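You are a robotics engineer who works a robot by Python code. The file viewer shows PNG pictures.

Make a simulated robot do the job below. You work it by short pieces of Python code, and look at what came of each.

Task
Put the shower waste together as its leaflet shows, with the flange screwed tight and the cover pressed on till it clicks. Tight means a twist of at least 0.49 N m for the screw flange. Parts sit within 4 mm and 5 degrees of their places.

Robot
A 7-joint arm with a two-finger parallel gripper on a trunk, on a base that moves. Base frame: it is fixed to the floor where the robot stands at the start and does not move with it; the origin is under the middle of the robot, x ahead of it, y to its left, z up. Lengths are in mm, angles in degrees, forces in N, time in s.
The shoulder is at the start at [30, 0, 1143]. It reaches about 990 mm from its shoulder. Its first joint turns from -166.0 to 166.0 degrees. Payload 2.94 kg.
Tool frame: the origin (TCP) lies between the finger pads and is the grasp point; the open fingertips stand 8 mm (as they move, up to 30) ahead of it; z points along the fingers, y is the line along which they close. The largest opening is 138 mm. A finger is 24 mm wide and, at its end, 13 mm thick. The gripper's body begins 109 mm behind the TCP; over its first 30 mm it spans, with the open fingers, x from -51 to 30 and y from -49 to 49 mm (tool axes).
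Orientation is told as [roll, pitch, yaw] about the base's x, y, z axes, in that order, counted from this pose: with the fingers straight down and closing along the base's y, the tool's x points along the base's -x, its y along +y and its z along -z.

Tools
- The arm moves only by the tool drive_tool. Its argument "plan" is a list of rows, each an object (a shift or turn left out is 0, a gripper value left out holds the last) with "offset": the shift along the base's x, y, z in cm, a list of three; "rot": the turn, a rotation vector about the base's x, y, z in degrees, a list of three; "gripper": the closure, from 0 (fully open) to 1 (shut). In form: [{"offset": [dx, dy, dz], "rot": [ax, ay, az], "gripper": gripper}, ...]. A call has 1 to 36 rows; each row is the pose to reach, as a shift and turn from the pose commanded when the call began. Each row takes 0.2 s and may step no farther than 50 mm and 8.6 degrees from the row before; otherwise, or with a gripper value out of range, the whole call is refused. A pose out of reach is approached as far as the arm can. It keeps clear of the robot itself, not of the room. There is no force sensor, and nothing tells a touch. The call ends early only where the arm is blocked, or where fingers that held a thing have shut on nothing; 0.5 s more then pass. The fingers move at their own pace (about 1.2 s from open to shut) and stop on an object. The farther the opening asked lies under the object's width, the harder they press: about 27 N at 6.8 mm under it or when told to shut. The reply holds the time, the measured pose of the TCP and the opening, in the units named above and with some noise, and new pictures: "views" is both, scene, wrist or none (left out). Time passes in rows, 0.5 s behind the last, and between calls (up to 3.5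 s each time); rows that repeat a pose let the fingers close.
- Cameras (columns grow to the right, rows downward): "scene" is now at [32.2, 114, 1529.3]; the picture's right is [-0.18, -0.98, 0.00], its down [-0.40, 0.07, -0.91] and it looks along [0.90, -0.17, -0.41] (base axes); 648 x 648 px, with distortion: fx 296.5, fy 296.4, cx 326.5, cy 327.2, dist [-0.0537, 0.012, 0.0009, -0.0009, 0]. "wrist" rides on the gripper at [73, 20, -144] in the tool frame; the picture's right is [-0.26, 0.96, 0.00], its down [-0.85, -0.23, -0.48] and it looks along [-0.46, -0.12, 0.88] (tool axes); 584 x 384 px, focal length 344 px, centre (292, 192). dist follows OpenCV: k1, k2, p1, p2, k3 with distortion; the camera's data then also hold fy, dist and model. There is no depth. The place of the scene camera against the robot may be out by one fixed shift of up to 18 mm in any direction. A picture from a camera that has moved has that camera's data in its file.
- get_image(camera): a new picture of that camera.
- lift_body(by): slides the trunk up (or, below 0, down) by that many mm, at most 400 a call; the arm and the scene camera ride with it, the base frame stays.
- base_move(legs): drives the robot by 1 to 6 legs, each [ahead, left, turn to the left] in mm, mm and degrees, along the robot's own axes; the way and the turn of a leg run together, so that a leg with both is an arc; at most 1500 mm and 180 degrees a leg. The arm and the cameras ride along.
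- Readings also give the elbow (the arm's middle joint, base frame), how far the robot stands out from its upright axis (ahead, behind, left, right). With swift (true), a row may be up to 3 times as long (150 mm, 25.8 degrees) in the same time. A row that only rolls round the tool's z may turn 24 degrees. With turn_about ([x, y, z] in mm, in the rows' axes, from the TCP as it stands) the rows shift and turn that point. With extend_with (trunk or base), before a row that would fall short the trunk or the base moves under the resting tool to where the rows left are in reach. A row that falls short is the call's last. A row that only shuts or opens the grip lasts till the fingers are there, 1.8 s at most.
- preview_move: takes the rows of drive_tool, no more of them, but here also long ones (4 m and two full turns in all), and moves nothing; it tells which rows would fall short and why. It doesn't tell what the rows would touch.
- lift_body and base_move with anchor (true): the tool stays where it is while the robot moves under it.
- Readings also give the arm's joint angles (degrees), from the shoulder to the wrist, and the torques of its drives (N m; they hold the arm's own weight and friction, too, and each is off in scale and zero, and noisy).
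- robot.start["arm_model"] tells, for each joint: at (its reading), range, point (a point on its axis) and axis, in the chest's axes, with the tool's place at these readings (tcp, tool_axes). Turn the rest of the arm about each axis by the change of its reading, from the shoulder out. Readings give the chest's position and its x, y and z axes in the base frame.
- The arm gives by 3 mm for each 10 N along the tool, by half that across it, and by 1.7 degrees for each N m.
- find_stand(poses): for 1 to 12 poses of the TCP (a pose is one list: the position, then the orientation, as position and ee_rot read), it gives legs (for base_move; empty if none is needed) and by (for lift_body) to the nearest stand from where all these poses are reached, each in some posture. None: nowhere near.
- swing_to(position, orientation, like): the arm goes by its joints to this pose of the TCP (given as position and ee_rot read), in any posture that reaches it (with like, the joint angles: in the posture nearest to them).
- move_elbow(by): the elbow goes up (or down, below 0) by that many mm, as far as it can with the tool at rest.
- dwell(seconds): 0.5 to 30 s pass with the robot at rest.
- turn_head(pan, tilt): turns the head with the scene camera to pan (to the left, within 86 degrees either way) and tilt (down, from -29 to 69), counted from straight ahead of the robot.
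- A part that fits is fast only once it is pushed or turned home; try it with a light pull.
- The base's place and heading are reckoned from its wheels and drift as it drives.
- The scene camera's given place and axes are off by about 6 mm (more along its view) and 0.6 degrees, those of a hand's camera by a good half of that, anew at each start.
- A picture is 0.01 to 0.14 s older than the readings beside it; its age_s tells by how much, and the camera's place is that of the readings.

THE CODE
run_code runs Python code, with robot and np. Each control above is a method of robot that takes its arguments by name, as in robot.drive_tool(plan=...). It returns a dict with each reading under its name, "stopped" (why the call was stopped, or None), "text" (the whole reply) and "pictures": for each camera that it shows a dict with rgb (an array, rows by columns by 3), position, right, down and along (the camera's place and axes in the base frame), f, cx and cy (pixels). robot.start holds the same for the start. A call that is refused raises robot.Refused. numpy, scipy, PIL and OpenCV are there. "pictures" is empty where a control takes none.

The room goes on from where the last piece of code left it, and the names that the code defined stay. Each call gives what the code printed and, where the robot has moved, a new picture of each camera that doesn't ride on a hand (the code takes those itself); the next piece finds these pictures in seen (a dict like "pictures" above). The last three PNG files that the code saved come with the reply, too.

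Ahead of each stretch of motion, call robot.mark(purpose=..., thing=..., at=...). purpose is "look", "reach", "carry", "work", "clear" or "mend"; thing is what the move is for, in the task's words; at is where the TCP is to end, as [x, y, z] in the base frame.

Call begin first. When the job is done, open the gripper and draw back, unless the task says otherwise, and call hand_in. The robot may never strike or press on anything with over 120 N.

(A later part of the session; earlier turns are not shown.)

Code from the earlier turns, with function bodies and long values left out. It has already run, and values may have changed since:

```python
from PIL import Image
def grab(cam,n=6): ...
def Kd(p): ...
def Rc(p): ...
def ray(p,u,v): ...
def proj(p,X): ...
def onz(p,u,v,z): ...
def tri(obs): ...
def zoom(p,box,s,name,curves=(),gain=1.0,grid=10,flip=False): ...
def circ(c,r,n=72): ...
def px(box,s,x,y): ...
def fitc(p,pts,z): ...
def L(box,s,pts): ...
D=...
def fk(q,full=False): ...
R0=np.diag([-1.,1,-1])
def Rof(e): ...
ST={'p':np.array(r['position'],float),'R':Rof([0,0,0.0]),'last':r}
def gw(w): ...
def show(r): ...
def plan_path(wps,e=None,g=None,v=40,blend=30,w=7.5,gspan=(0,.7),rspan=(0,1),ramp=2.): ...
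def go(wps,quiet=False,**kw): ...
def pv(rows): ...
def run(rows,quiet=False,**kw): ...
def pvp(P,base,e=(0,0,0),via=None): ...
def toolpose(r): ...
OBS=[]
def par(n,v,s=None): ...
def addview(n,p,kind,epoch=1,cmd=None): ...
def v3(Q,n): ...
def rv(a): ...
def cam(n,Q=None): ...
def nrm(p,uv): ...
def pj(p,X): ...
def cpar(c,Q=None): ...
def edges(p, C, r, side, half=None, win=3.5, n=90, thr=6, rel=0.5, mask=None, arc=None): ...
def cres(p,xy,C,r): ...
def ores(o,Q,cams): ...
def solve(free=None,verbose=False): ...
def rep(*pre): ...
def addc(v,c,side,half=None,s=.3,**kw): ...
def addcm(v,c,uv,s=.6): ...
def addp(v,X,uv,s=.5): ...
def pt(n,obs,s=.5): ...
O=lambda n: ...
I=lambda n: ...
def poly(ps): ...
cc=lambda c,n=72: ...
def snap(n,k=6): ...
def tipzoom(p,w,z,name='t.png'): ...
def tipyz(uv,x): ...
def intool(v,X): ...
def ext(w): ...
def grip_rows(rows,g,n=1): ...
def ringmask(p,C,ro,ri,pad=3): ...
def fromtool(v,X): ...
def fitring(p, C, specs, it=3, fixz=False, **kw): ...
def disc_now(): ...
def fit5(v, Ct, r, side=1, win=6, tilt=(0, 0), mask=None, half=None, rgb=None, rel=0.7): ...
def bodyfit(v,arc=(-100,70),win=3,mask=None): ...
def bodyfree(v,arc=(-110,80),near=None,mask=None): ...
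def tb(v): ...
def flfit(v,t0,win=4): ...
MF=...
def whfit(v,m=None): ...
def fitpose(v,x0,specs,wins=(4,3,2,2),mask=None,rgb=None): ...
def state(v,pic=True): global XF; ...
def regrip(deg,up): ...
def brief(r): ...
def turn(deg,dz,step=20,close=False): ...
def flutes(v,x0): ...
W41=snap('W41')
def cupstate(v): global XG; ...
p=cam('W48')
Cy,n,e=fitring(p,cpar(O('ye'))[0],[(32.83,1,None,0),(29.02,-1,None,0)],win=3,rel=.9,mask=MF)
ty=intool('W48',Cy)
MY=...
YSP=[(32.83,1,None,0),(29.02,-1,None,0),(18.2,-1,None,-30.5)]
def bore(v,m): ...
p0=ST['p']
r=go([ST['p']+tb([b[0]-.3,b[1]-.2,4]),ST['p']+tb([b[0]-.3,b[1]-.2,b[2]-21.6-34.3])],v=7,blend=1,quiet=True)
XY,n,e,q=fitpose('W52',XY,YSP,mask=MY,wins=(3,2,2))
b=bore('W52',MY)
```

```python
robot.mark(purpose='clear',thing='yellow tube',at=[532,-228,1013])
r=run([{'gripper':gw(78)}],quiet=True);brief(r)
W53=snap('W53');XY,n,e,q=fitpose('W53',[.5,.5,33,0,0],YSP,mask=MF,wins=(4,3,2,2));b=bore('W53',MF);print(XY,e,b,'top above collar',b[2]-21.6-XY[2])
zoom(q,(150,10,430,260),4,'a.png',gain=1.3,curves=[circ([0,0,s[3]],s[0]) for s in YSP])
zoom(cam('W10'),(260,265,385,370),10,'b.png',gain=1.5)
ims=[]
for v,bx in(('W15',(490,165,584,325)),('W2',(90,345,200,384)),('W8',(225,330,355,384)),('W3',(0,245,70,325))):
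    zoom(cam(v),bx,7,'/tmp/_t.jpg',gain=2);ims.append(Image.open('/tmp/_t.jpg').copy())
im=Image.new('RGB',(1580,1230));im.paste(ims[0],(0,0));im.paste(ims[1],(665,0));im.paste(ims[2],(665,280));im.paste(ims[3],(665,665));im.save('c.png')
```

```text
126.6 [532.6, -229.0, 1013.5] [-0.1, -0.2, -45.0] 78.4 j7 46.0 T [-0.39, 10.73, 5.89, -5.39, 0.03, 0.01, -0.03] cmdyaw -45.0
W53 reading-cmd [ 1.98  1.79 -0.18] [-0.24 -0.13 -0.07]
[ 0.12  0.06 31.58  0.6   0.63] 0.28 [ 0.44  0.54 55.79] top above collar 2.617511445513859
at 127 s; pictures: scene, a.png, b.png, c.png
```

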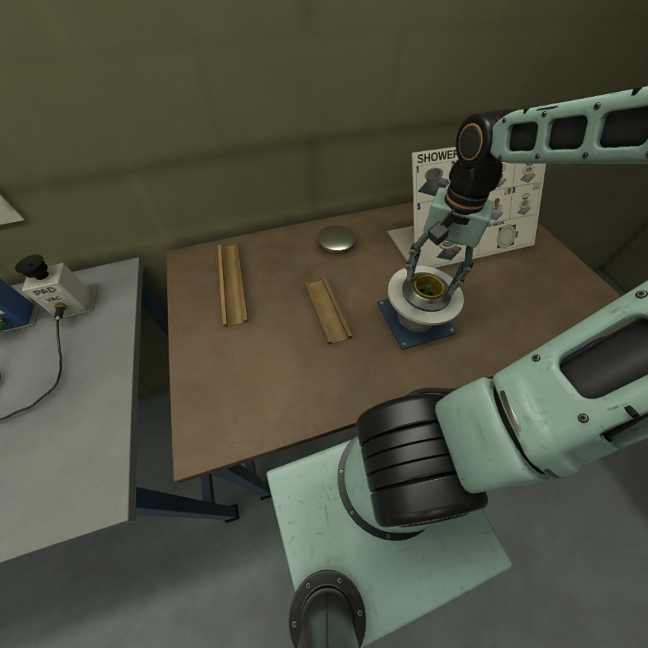

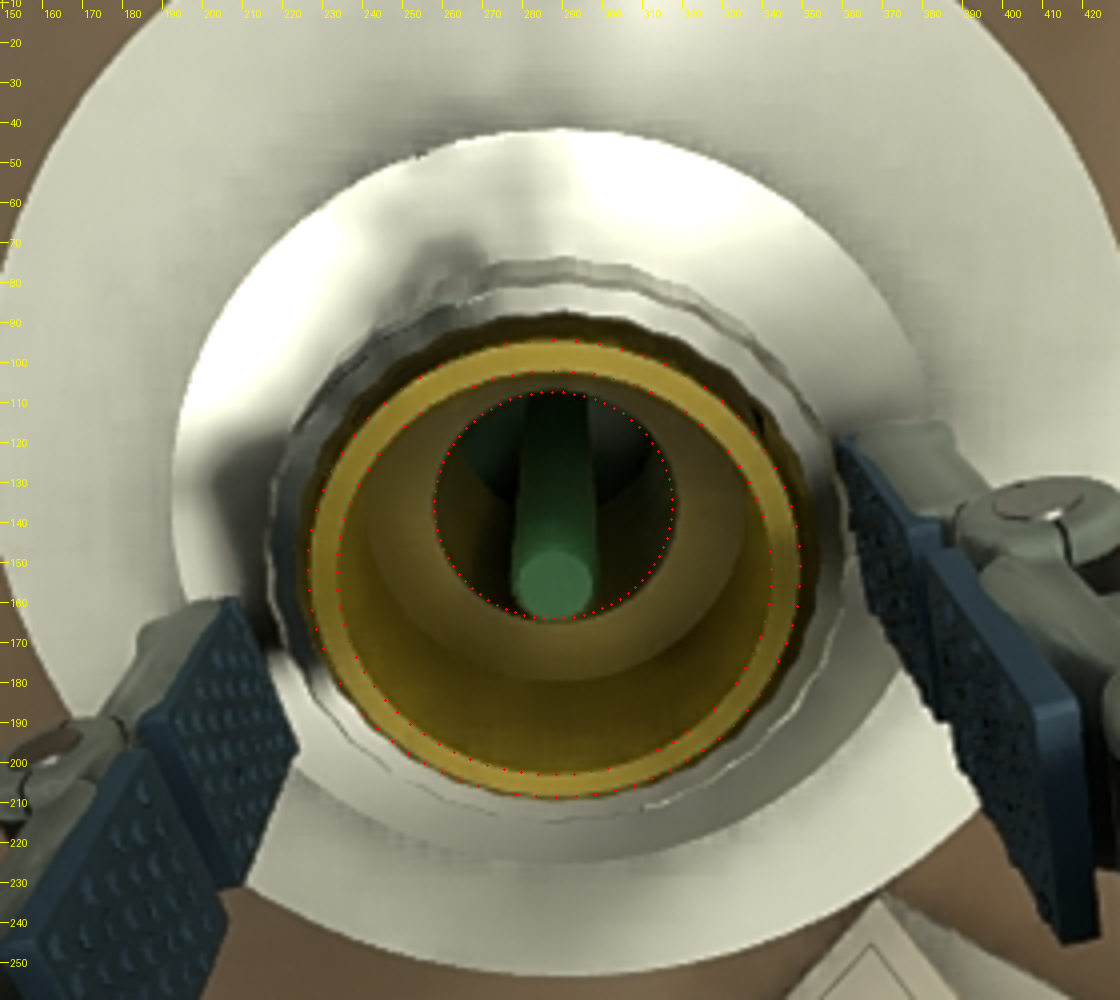

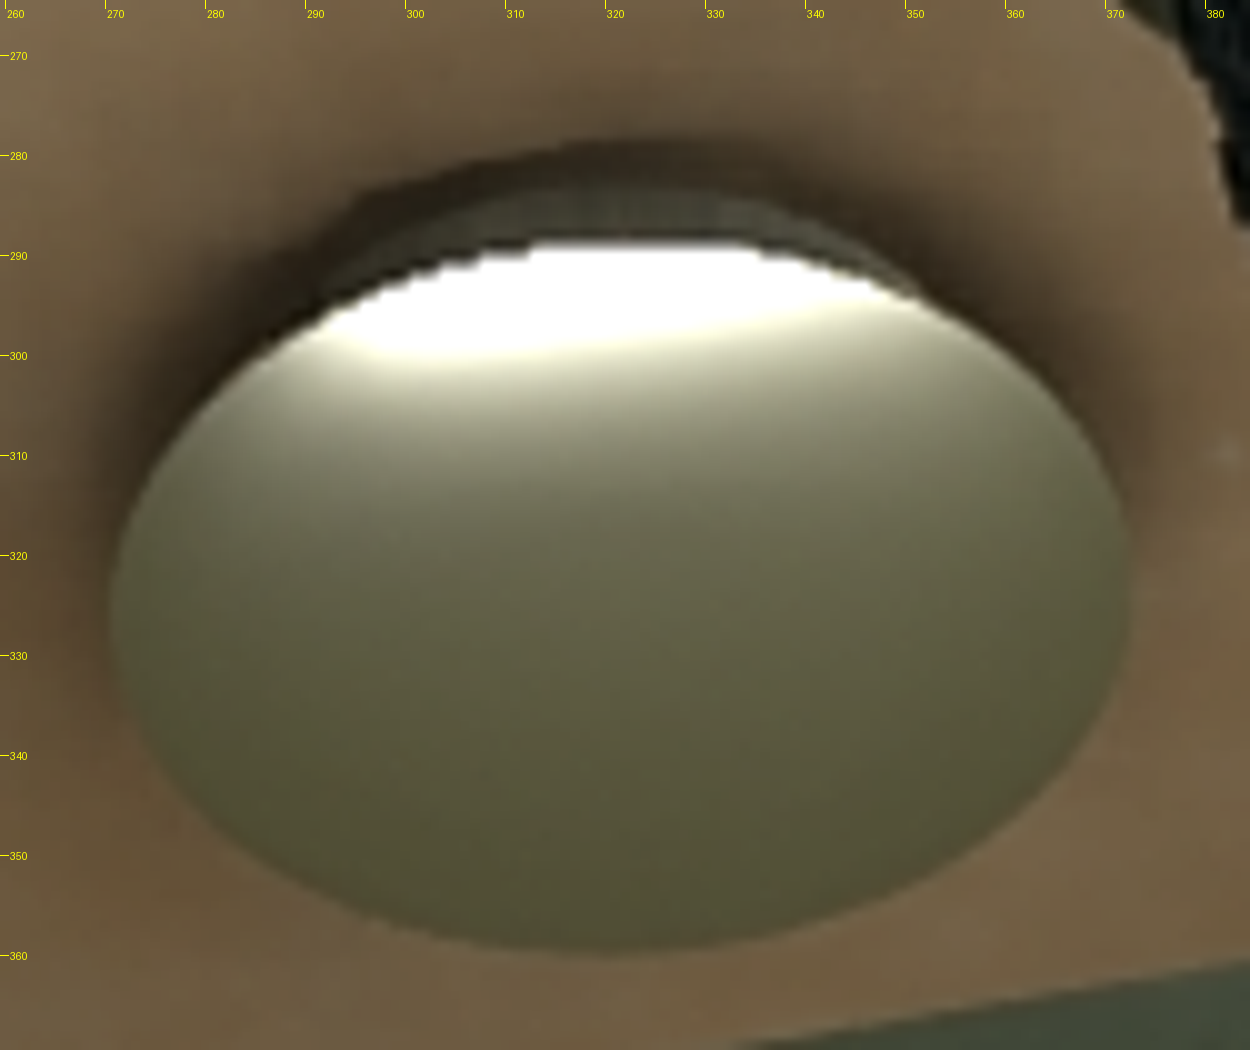

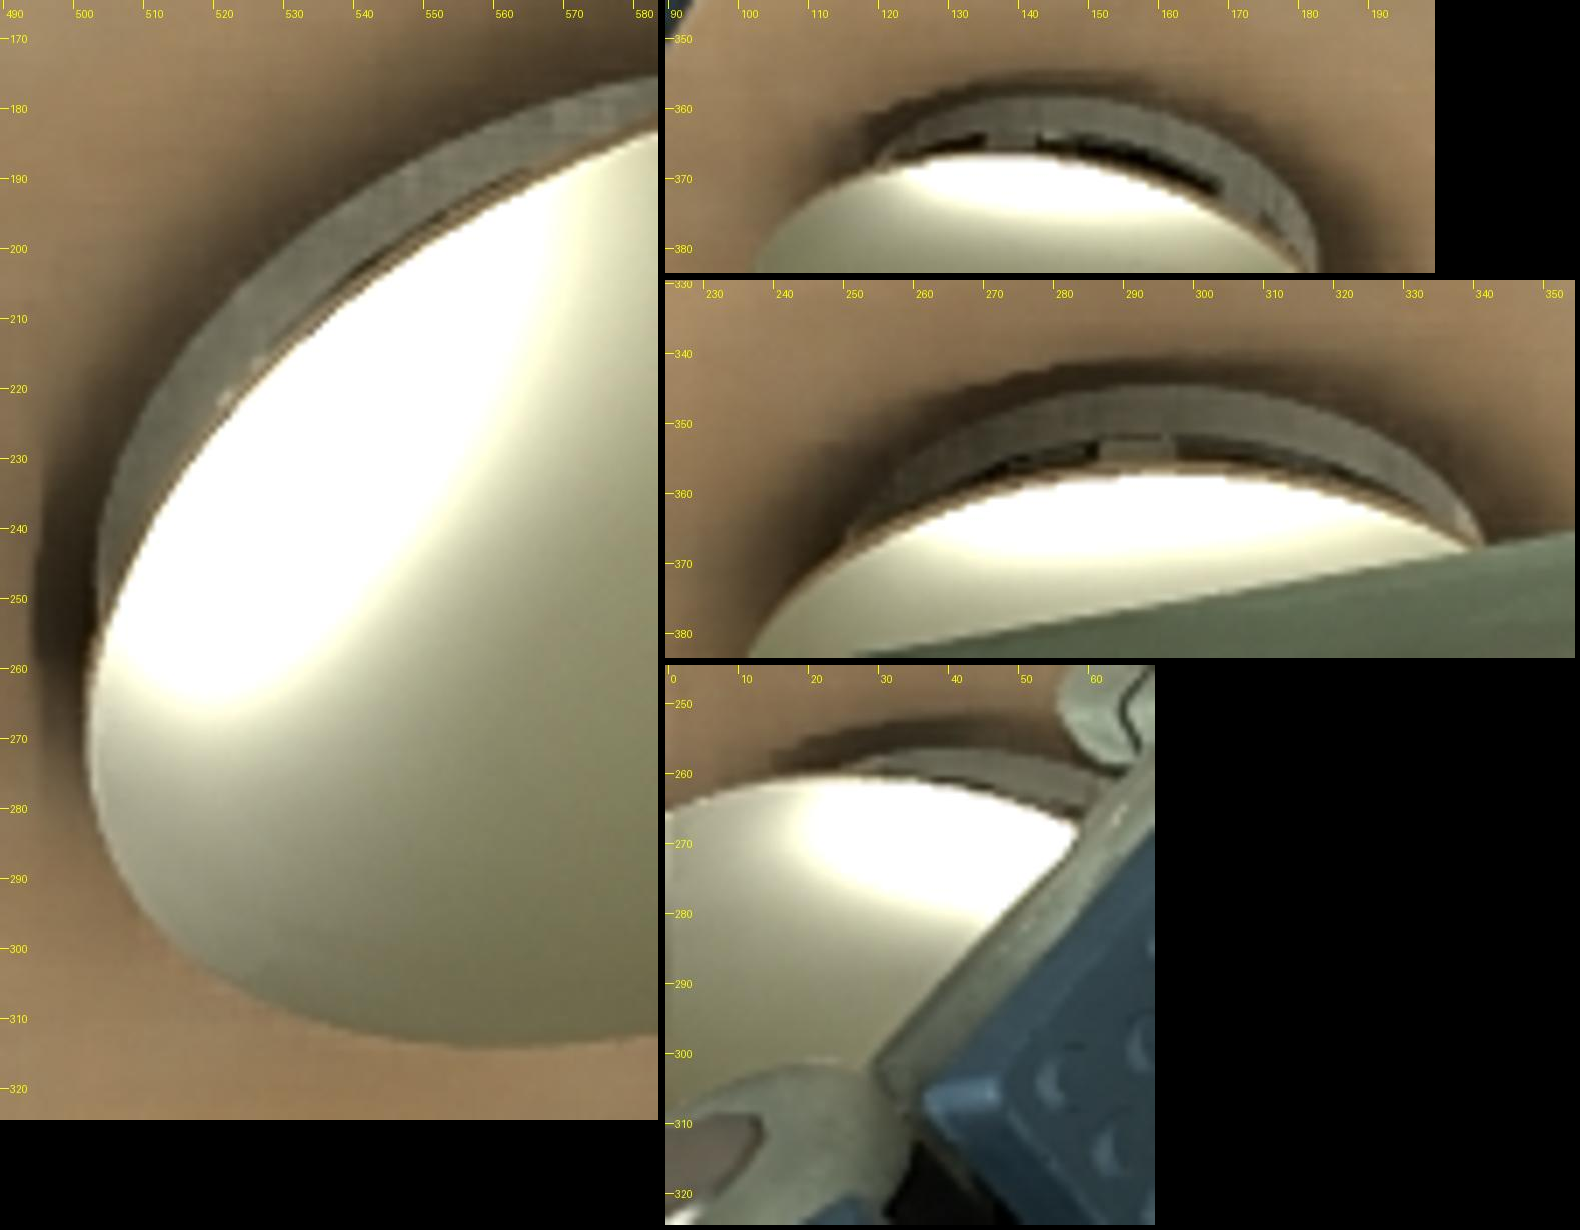

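```python
for k,v in dict(x=860,y=-142,z=880,ro=56,rb=45,zs=870,zu=878).items(): par('cv.'+k,v)
CB=('cv','tab.z','cv.rb');CS=('cv','cv.zs','cv.rb');CU=('cv','cv.zu','cv.ro')
b10=(260,265);b15=(490,165)
addcm('W10',O('cv'),L(b10,10,[(109,610),(1133,570),(620,957),(250,365),(1000,350),(280,870),(950,855)]),.4);addcm('W10',CB,L(b10,10,[(620,182),(420,228),(830,232)]))
addcm('W15',O('cv'),L(b15,7,[(88,730),(510,1047),(200,960),(650,133),(150,530)]),.4);addcm('W15',CB,L(b15,7,[(650,76),(400,160),(200,330),(100,540)]));addcm('W15',CS,L(b15,7,[(440,212),(530,166),(352,272)]))
sh=lambda pts,dx,dy:[(a-dx,b-dy) for a,b in pts]
addcm('W8',O('cv'),L((225,330),7,sh([(1160,474),(860,548),(1440,533),(752,648)],665,280)));addcm('W8',CB,L((225,330),7,sh([(1170,384),(950,447),(1400,450)],665,280)));addcm('W8',CS,L((225,330),7,sh([(1170,435),(1040,450),(1300,455)],665,280)));addcm('W8',CU,L((225,330),7,sh([(1160,460),(1040,471),(1300,475)],665,280)))
addcm('W2',O('cv'),L((90,345),7,sh([(1000,154),(850,183),(1270,240)],665,0)));addcm('W2',CB,L((90,345),7,sh([(1050,95),(1220,140),(1315,240)],665,0)))
addcm('S0',O('cv'),D['coverS'][1][:3])
solve();rep('cv','tab')
print([(o['v'],o['c'][1:],np.round(o['res'],1).tolist()) for o in OBS if 'c' in o and o['c'][0]=='cv'])
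zoom(W41,(390,140,520,275),9,'a.png',gain=1.5,grid=0,flip=True)
```

```text
tab.z=860.26±0.6  cv.x=866.26±1.0  cv.y=-141.61±0.6  cv.z=879.97±0.8  cv.ro=56.96±0.3  cv.rb=46.64±0.9  cv.zs=867.12±0.6  cv.zu=878.10±0.9
[('W10', ('cv.z', 'cv.ro'), [-0.1, -0.3, -0.5, -0.0, -0.1, 0.1, 0.3]), ('W10', ('tab.z', 'cv.rb'), [-0.3, 0.4, 0.4]), ('W15', ('cv.z', 'cv.ro'), [0.1, -0.2, 0.5, 0.4, -0.2]), ('W15', ('tab.z', 'cv.rb'), [-0.1, -1.4, -0.4, 0.9]), ('W15', ('cv.zs', 'cv.rb'), [-0.0, -0.1, 0.1]), ('W8', ('cv.z', 'cv.ro'), [-0.1, -0.1, 0.4, 0.3]), ('W8', ('tab.z', 'cv.rb'), [-0.6, 1.5, 0.5]), ('W8', ('cv.zs', 'cv.rb'), [-0.1, -0.1, 0.4]), ('W8', ('cv.zu', 'cv.ro'), [-0.1, -0.1, 0.4]), ('W2', ('cv.z', 'cv.ro'), [-0.9, -0.1, -0.6]), ('W2', ('tab.z', 'cv.rb'), [-0.7, -0.2, 0.5]), ('S0', ('cv.z', 'cv.ro'), [0.1, 0.0, -0.1])]
at 127 s; pictures: a.png
```

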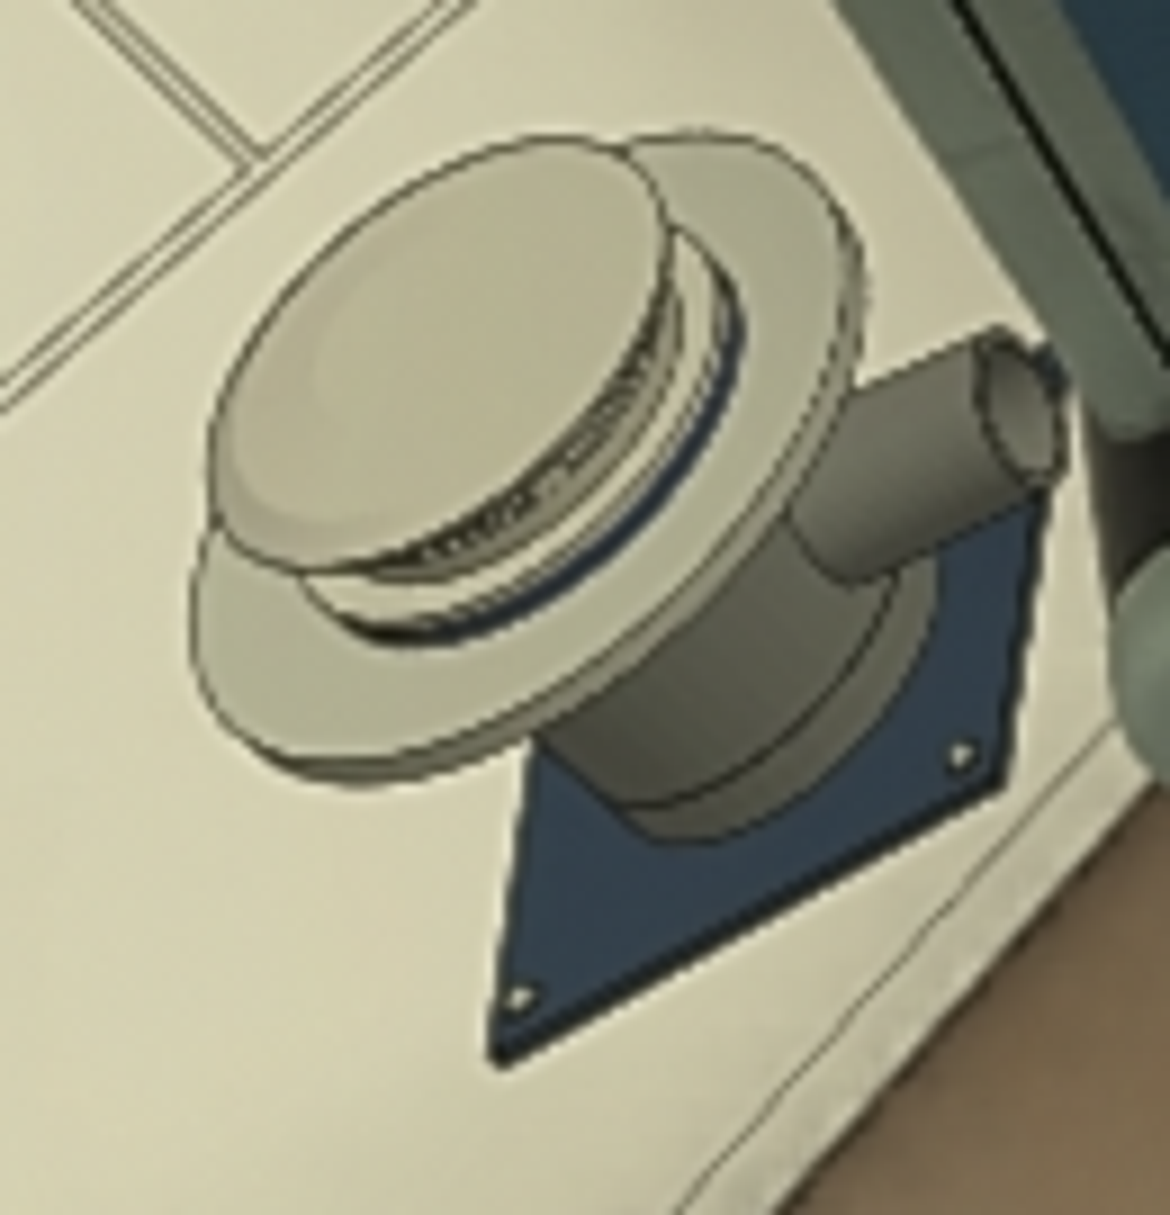

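```python
robot.mark(purpose='reach',thing='cover',at=[866,-142,890])
p0=ST['p']
r=go([[p0[0],p0[1],1045],[865.6,-142.4,990],[865.6,-142.4,918]],v=42,blend=30,g=gw(127),gspan=(.15,1))
W54=snap('W54');p=cam('W54')
Cc,n,e=fitring(p,cpar(O('cv'))[0],[(57,1,None,0)],win=4,rel=.9);tc=intool('W54',Cc);print(Cc,tc,n,e)
zoom(p,(100,0,480,300),3.5,'a.png',gain=1.3,curves=[circ(Cc,57)])
```

```text
{'stopped': None, 'time_s': 129.7, 'position': [867.8, -140.9, 918.5], 'ee_rot': [-0.1, 0.3, -45.2], 'gripper_width': 127.0, 'joint angles': [-144.8, -72.3, -122.0, 49.2, -55.2, 79.7, 50.8], 'joint torques': [-0.12, 22.86, 5.97, -4.12, -0.03, -0.11, 0.0], 'elbow': [520.0, -146.9, 1233.3], 'robot x, y, heading': [190.7, 29.7, 0.0], 'chest position': [187.8, 29.0, 1142.6], 'head pan, tilt': [-20.0, 56.0]}
{"joints allow a turn about the tool's z of": [130.0, -220.0]}
cmd [ 865.6 -142.4  918. ] [  0.   0. -45.]
W54 reading-cmd [2.98 2.24 0.9 ] [ 0.05  0.19 -0.15]
[ 865.32 -141.84  880.94] [ 0.56 -1.39 37.42] 57 0.11
at 130 s; pictures: scene, a.png
```

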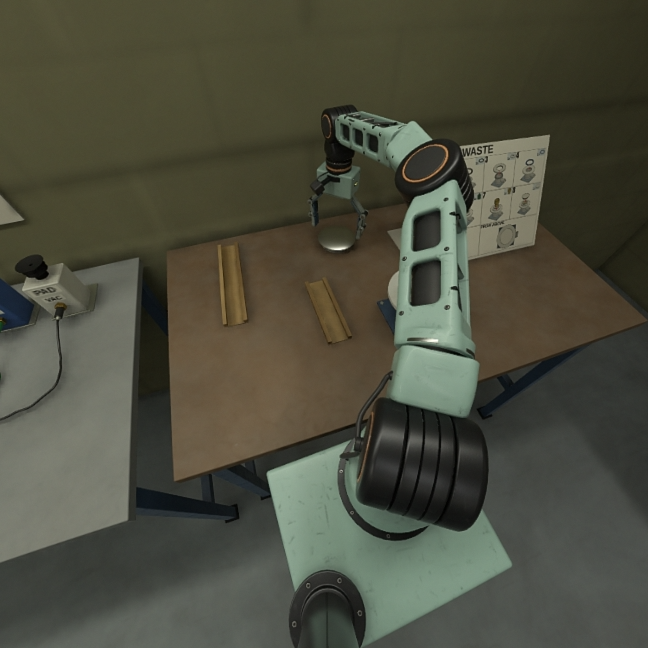

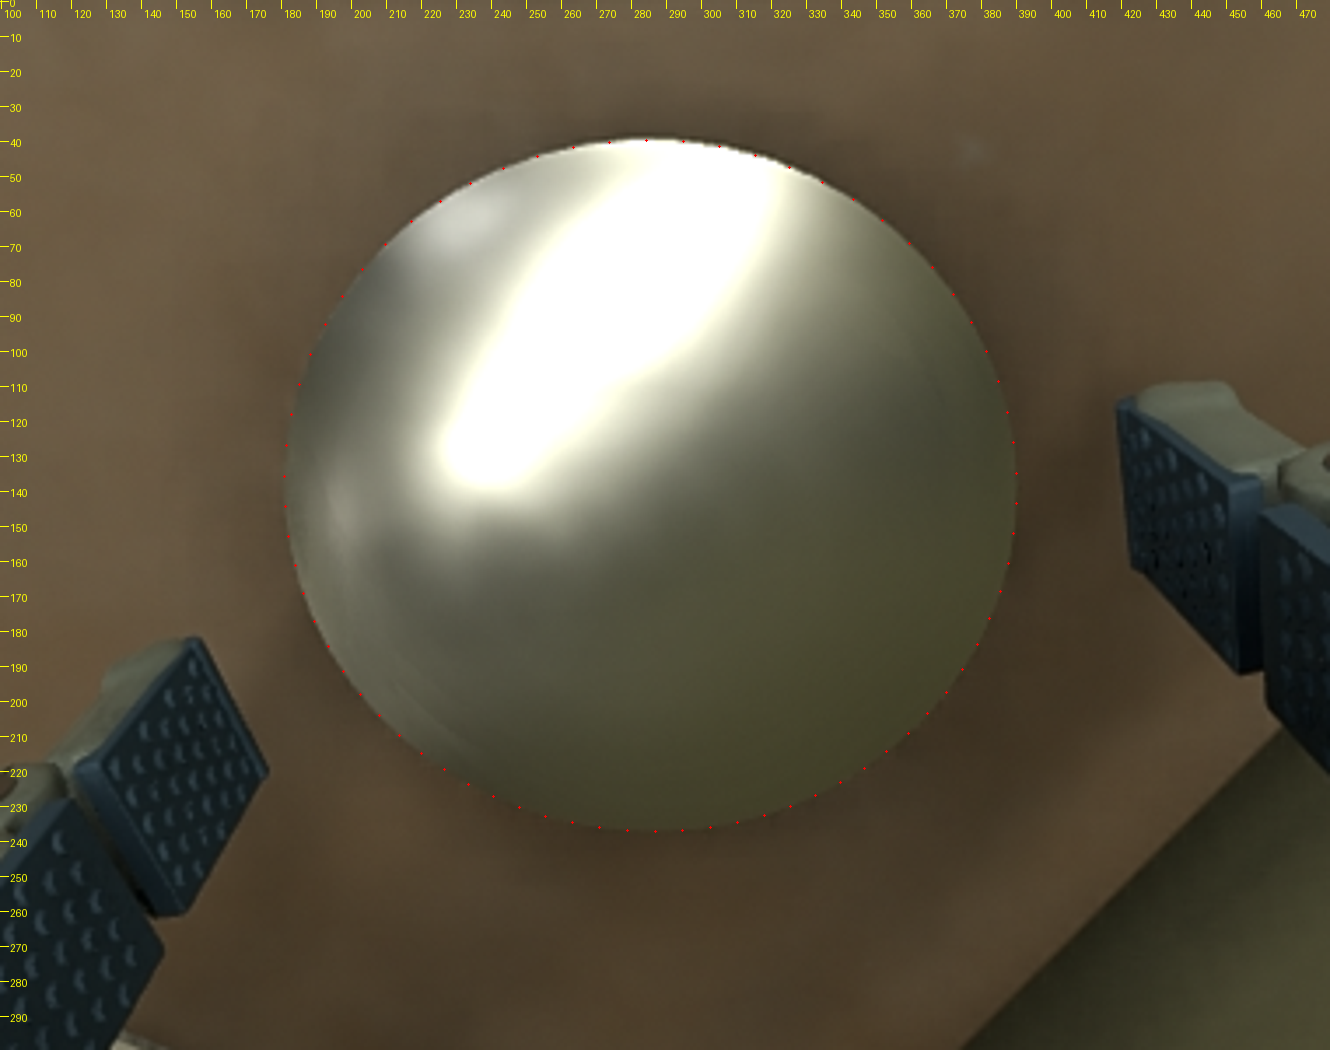

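```python
r=run(grip_rows(plan_path([ST['p']+tb([tc[0],tc[1]+.3,tc[2]-9])],v=15),1.0))
MC=poly([[(0,560),(185,440),(285,360),(340,340),(385,430),(345,500),(270,660),(220,768),(0,768)],[(795,225),(860,215),(970,255),(1168,340),(1168,768),(940,768),(940,500),(810,335)]])
CSP=[(57,1,None,0,dict(n=150))]
W55=snap('W55');XC,n,e,q=fitpose('W55',[0,0,9,0,0],CSP,mask=MC,wins=(4,3,2,2));print(XC,n,e);XC0=XC
assert 110<r['gripper_width']<116 and XC[2]<11.5 and abs(XC[0])<2.5
robot.mark(purpose='carry',thing='cover',at=[533,-228,996])
p0=ST['p']
r=go([[p0[0],p0[1],950],[670,-165,1035],[532.2,-228.4,1035],[532.2,-228.4,1018]],v=32,blend=40,ramp=3)
W56=snap('W56');XC,n,e,q=fitpose('W56',XC,CSP,mask=MC,wins=(5,3,2,2));print(XC,n,e)
def cmask(v): return MC|ringmask(cam(v),fromtool(v,XC[:3]),57,0,4)
print(bore('W56',cmask('W56')))
zoom(q,(100,0,480,300),3.5,'a.png',gain=1.2,curves=[circ([0,0,0],57)])
S7=grab('scene',6);zoom(S7,(380,250,480,340),10,'b.png',gain=1.4)
```

```text
{'stopped': None, 'time_s': 131.4, 'position': [866.7, -141.3, 890.7], 'ee_rot': [0.0, 0.2, -45.2], 'gripper_width': 112.3, 'joint angles': [-144.5, -74.2, -122.7, 50.3, -56.2, 77.1, 51.4], 'joint torques': [-0.66, 21.13, 5.39, -3.88, 0.08, 0.13, -0.1], 'elbow': [522.3, -151.9, 1223.4], 'robot x, y, heading': [190.7, 29.6, 0.0], 'chest position': [187.6, 29.0, 1142.7], 'head pan, tilt': [-20.0, 56.0]}
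{"joints allow a turn about the tool's z of": [120.0, -220.0]}
cmd [ 864.43 -142.77  889.58] [  0.   0. -45.]
W55 reading-cmd [3.44 1.51 1.52] [ 0.06  0.16 -0.17]
[ 0.25  0.02  9.52 -0.11  0.05] 120 0.1
{'stopped': None, 'time_s': 135.3, 'position': [533.8, -227.5, 1017.8], 'ee_rot': [-0.1, 0.0, -45.1], 'gripper_width': 112.3, 'joint angles': [-79.2, -39.2, -99.2, 116.2, -43.8, 64.5, 45.1], 'joint torques': [-0.16, 10.11, 5.88, -5.74, 0.09, 0.09, -0.05], 'elbow': [208.1, -203.8, 1421.6], 'robot x, y, heading': [190.7, 29.7, 0.0], 'chest position': [188.1, 30.4, 1144.2], 'head pan, tilt': [-20.0, 56.0]}
{"joints allow a turn about the tool's z of": [150.0, -240.0]}
cmd [ 532.2 -228.4 1018. ] [  0.   0. -45.]
W56 reading-cmd [1.78 0.64 0.7 ] [ 0.08  0.2  -0.08]
[ 0.18 -0.    9.83 -0.05 -0.21] 119 0.11
[ 0.5  -0.26 60.89]
at 135 s; pictures: scene, a.png, b.png
```

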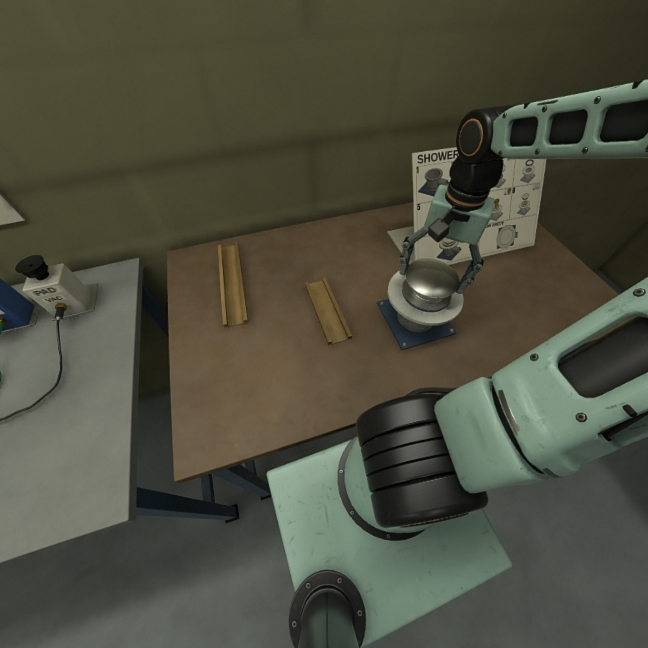

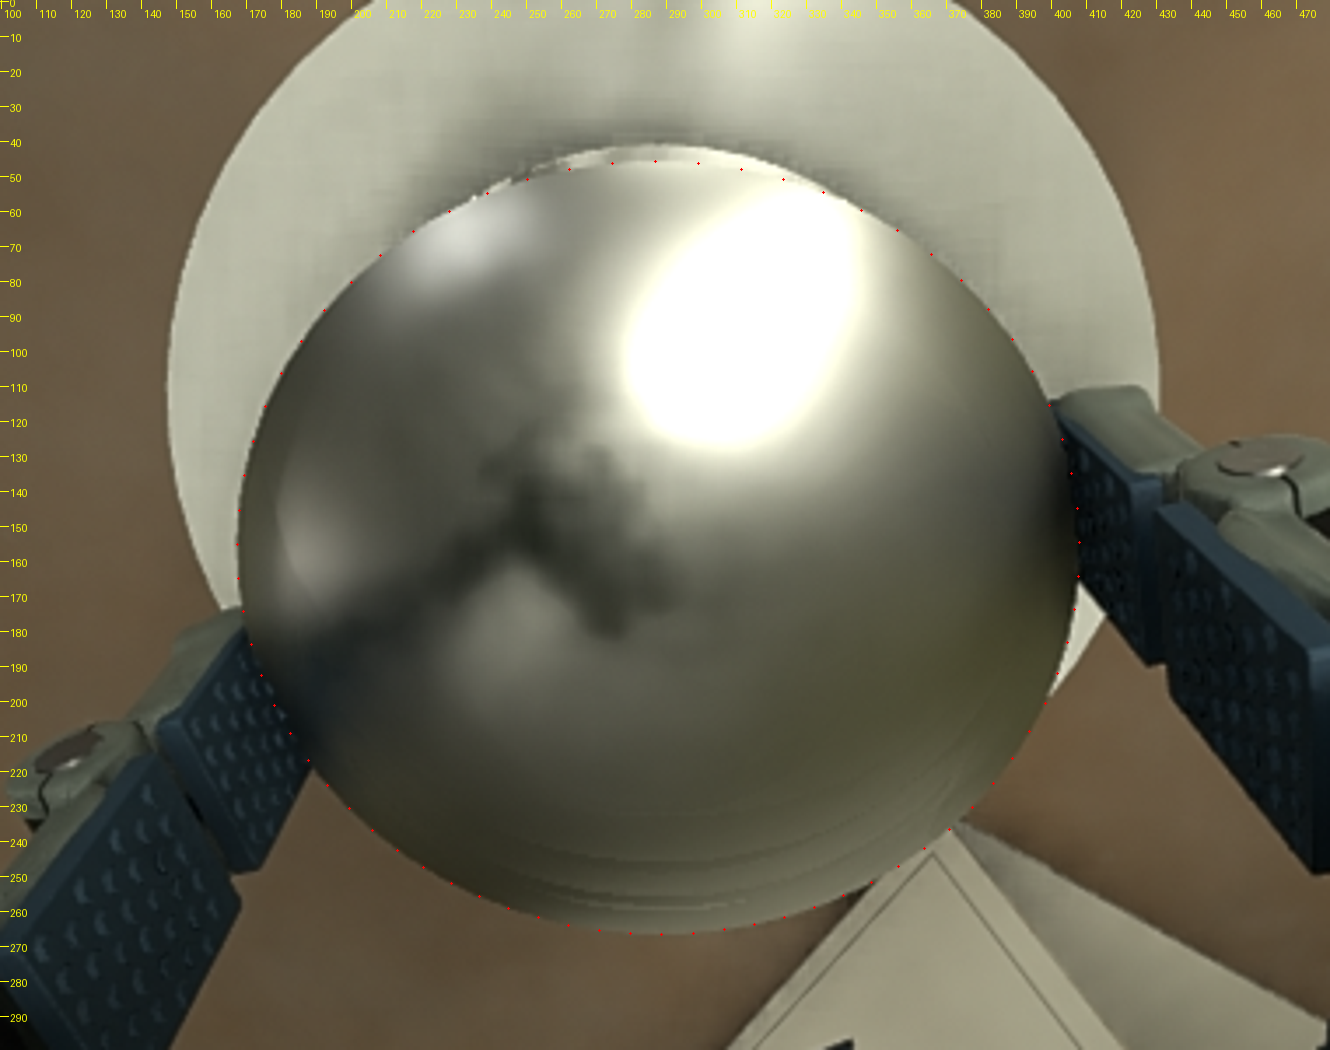

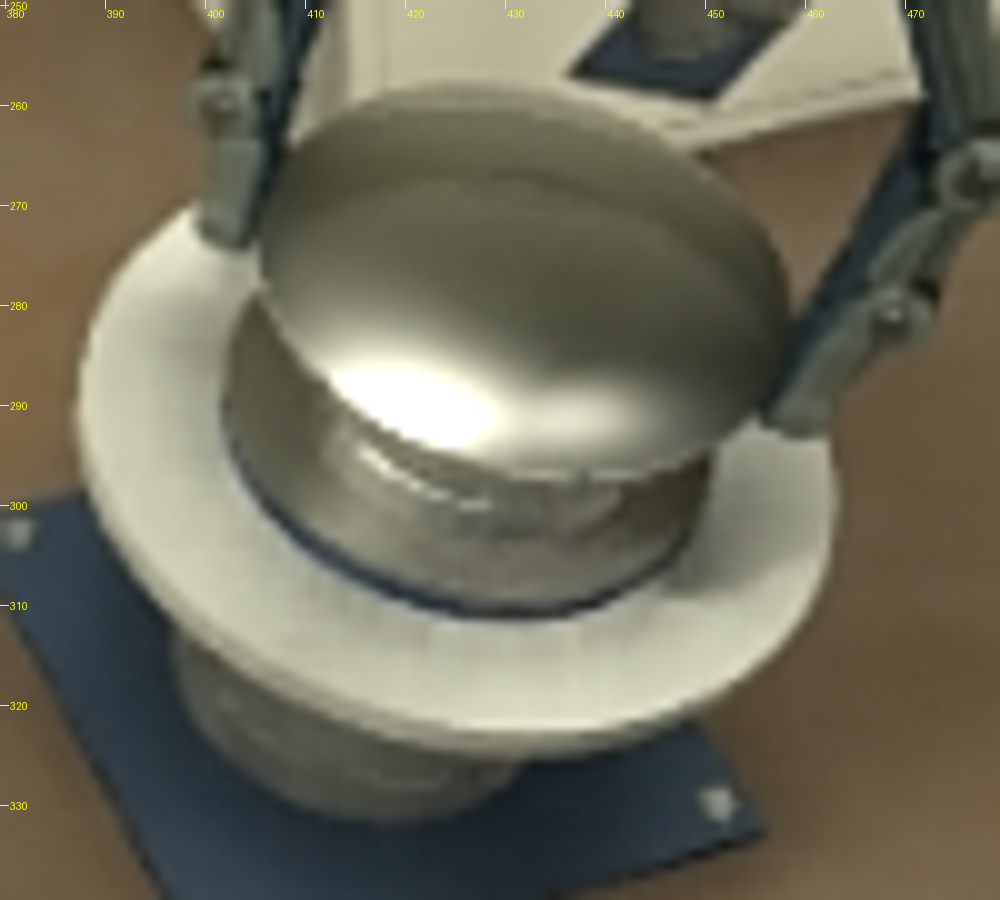

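```python
def Jv(q):
    P0=fk(q)[0];return np.array([(fk(np.array(q)+np.eye(7)[i]*.01)[0]-P0)/np.radians(.01)/1000 for i in range(7)])
TREF=r
def cstate(v):
    global XC
    snap(v,4);XC,n,e,q=fitpose(v,XC,CSP,mask=MC,wins=(5,3,2,2));b=bore(v,cmask(v));r=ST['last']
    J=Jv(r['joint angles']);F=-np.linalg.lstsq(J,np.array(r['joint torques'])-TREF['joint torques'],rcond=None)[0]
    print(v,'cover',XC,e,'bore',b,'rim over white',round(b[2]-XC[2],2),'give',round(b[2]-60.89-(ST['p'][2]-1018),2),'F',F)
    zoom(q,(100,0,480,300),3,'a.png',gain=1.2,curves=[circ([0,0,0],57)]);zoom(grab('scene',6),(380,250,480,340),9,'b.png',gain=1.4);return b
p0=ST['p']
r=go([p0+tb([.1,0,3]),p0+tb([.1,0,17])],v=7,blend=1,quiet=True);brief(r)
b=cstate('W57')
```

```text
136.4 [534.6, -227.7, 1000.9] [-0.1, 0.2, -45.2] 112.3 j7 46.8 T [-0.13, 11.41, 6.22, -5.03, 0.11, -0.1, -0.04] cmdyaw -45.0
W57 reading-cmd [1.75 1.47 0.8 ] [-0.02  0.21 -0.11]
W57 cover [ 0.22 -0.02  9.94 -0.09 -0.34] 0.11 bore [ 0.45 -0.85 44.15] rim over white 34.21 give 0.26 F [ 1.85 -1.19 -3.22]
at 136 s; pictures: scene, a.png, b.png
```

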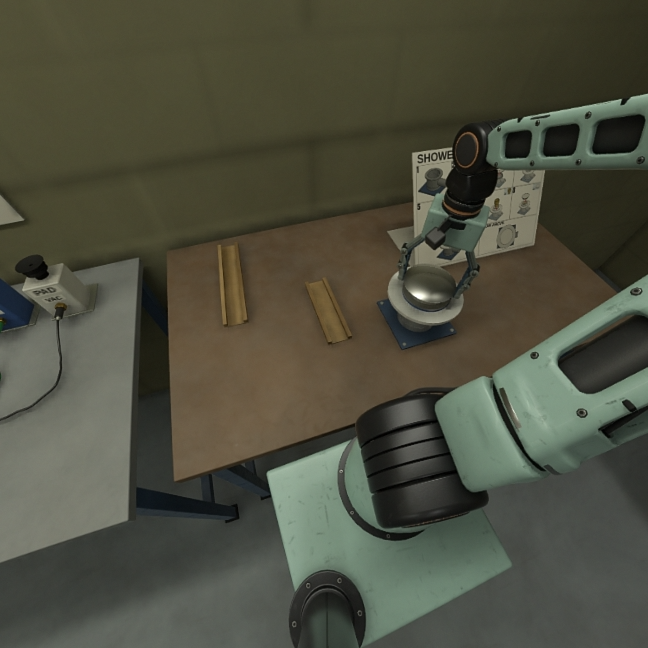

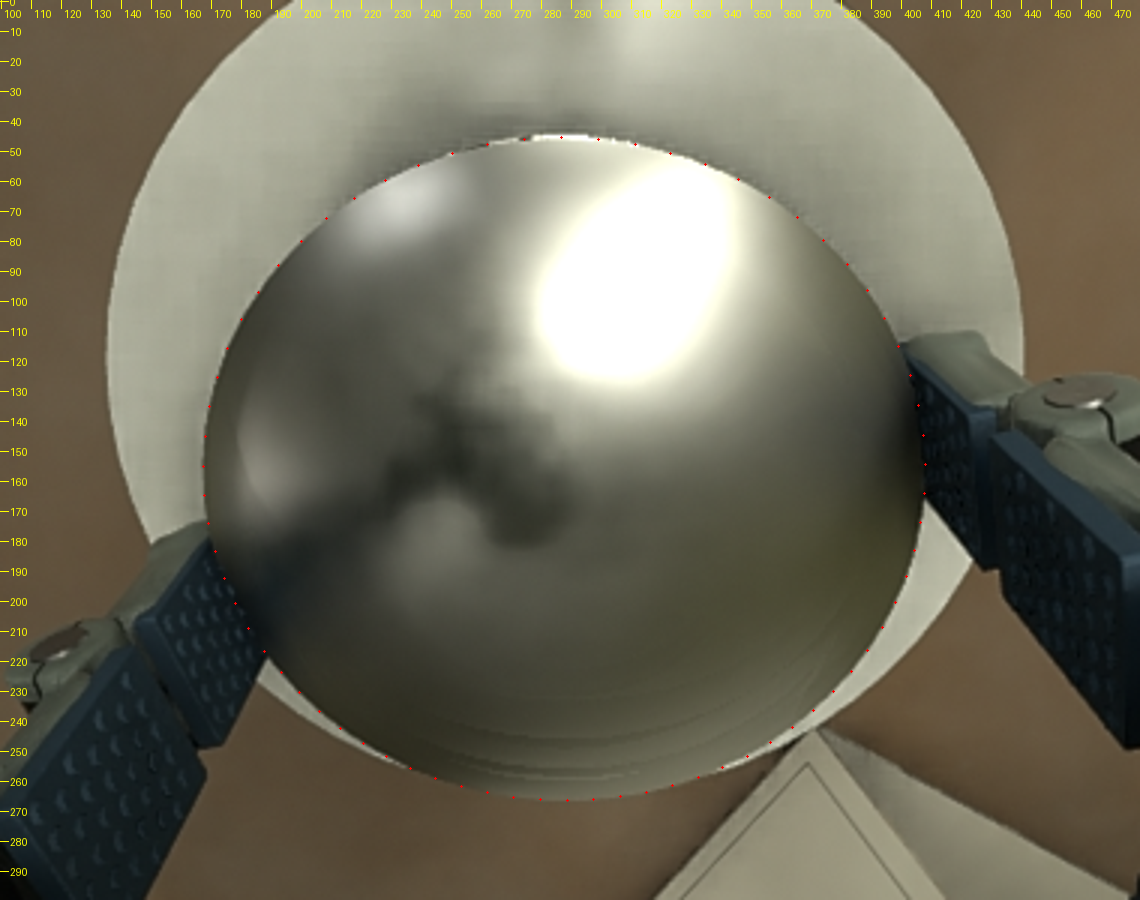

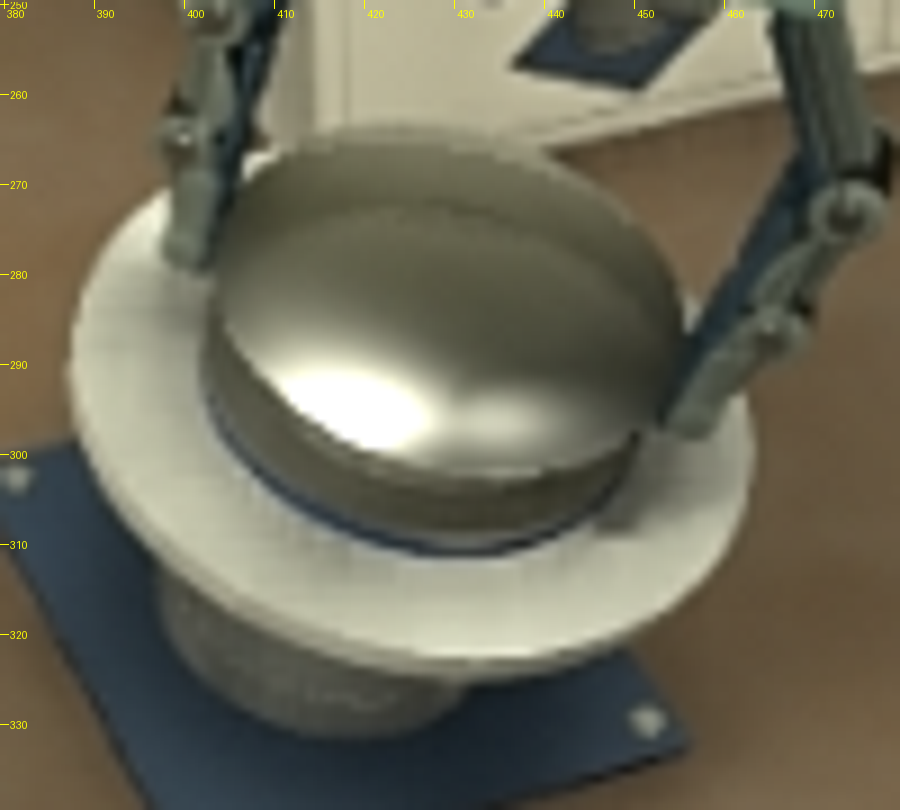

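```python
TREF=r
robot.mark(purpose='work',thing='cover',at=[533,-228,996])
r=go([ST['p']+tb([.1,-.6,8])],v=3,ramp=1,quiet=True);brief(r)
b=cstate('W58')
```

```text
137.3 [533.0, -227.5, 997.2] [-0.1, 0.2, -45.2] 112.3 j7 47.0 T [-0.45, 8.7, 3.91, -2.98, -0.06, -0.46, -0.03] cmdyaw -45.0
W58 reading-cmd [2.24 1.12 5.8 ] [-0.07  0.16 -0.19]
W58 cover [ 0.21 -0.02  9.88 -0.04 -0.19] 0.1 bore [ 0.37  0.03 40.87] rim over white 30.99 give 4.98 F [-1.94  0.48 12.39]
at 137 s; pictures: scene, a.png, b.png
```

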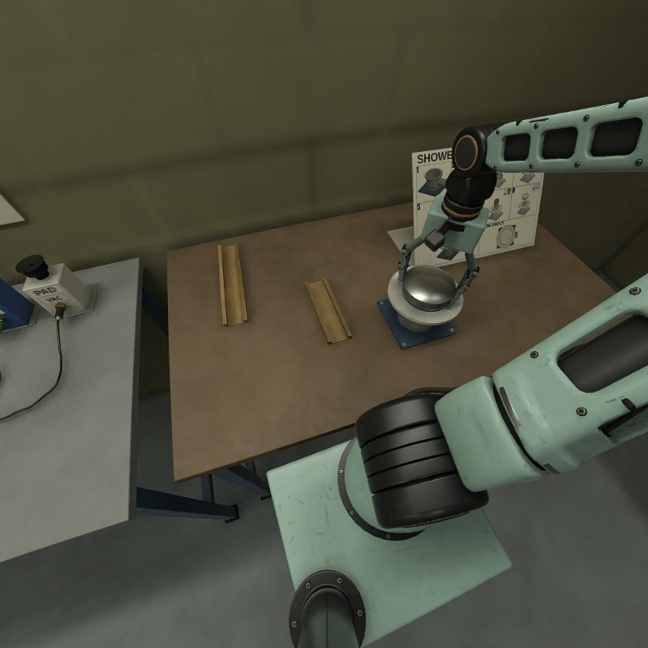

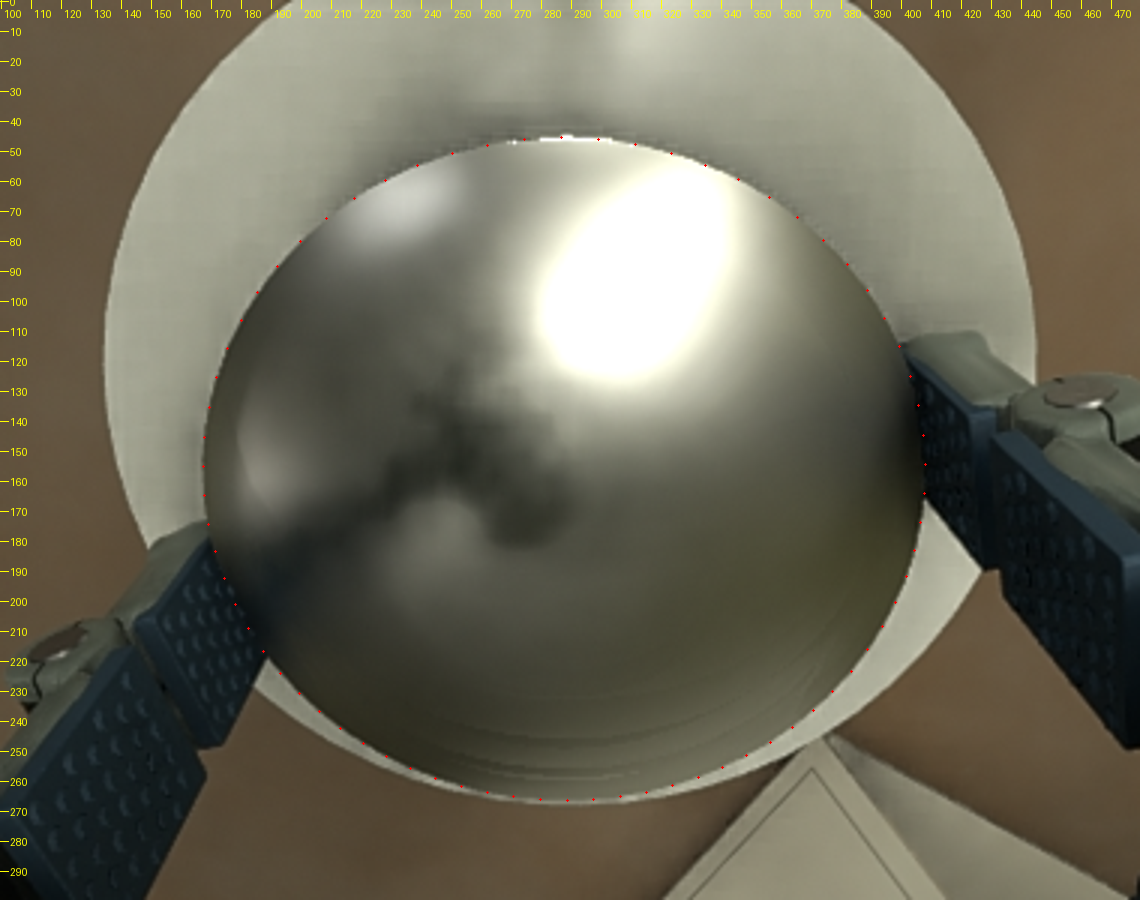

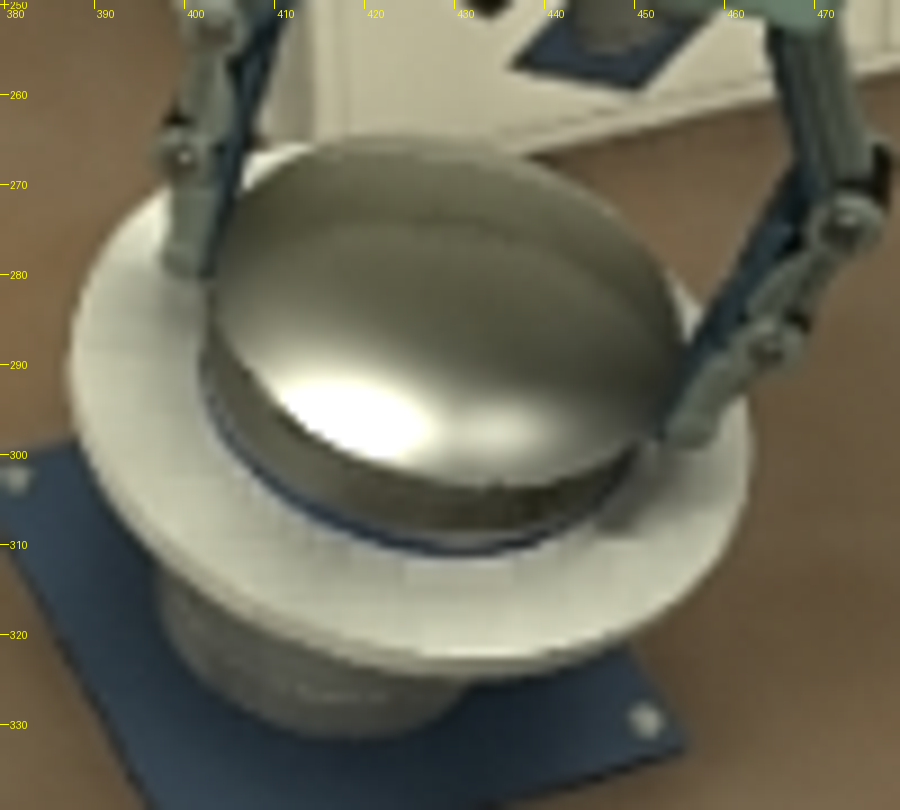

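```python
r=go([ST['p']+tb([0,0,5.5])],v=3,ramp=1,quiet=True);brief(r)
b=cstate('W59')
```

```text
138.1 [533.7, -228.2, 994.2] [-0.1, -0.1, -45.2] 112.3 j7 47.2 T [-1.0, 6.96, 2.08, -1.26, -0.14, -0.48, 0.04] cmdyaw -45.0
W59 reading-cmd [1.54 1.92 8.9 ] [-0.33  0.01  0.04]
W59 cover [ 0.32  0.02  7.95 -0.09  0.16] 0.11 bore [ 0.6  0.1 39. ] rim over white 31.05 give 8.61 F [-2.7   0.29 20.92]
at 138 s; pictures: scene, a.png, b.png
```

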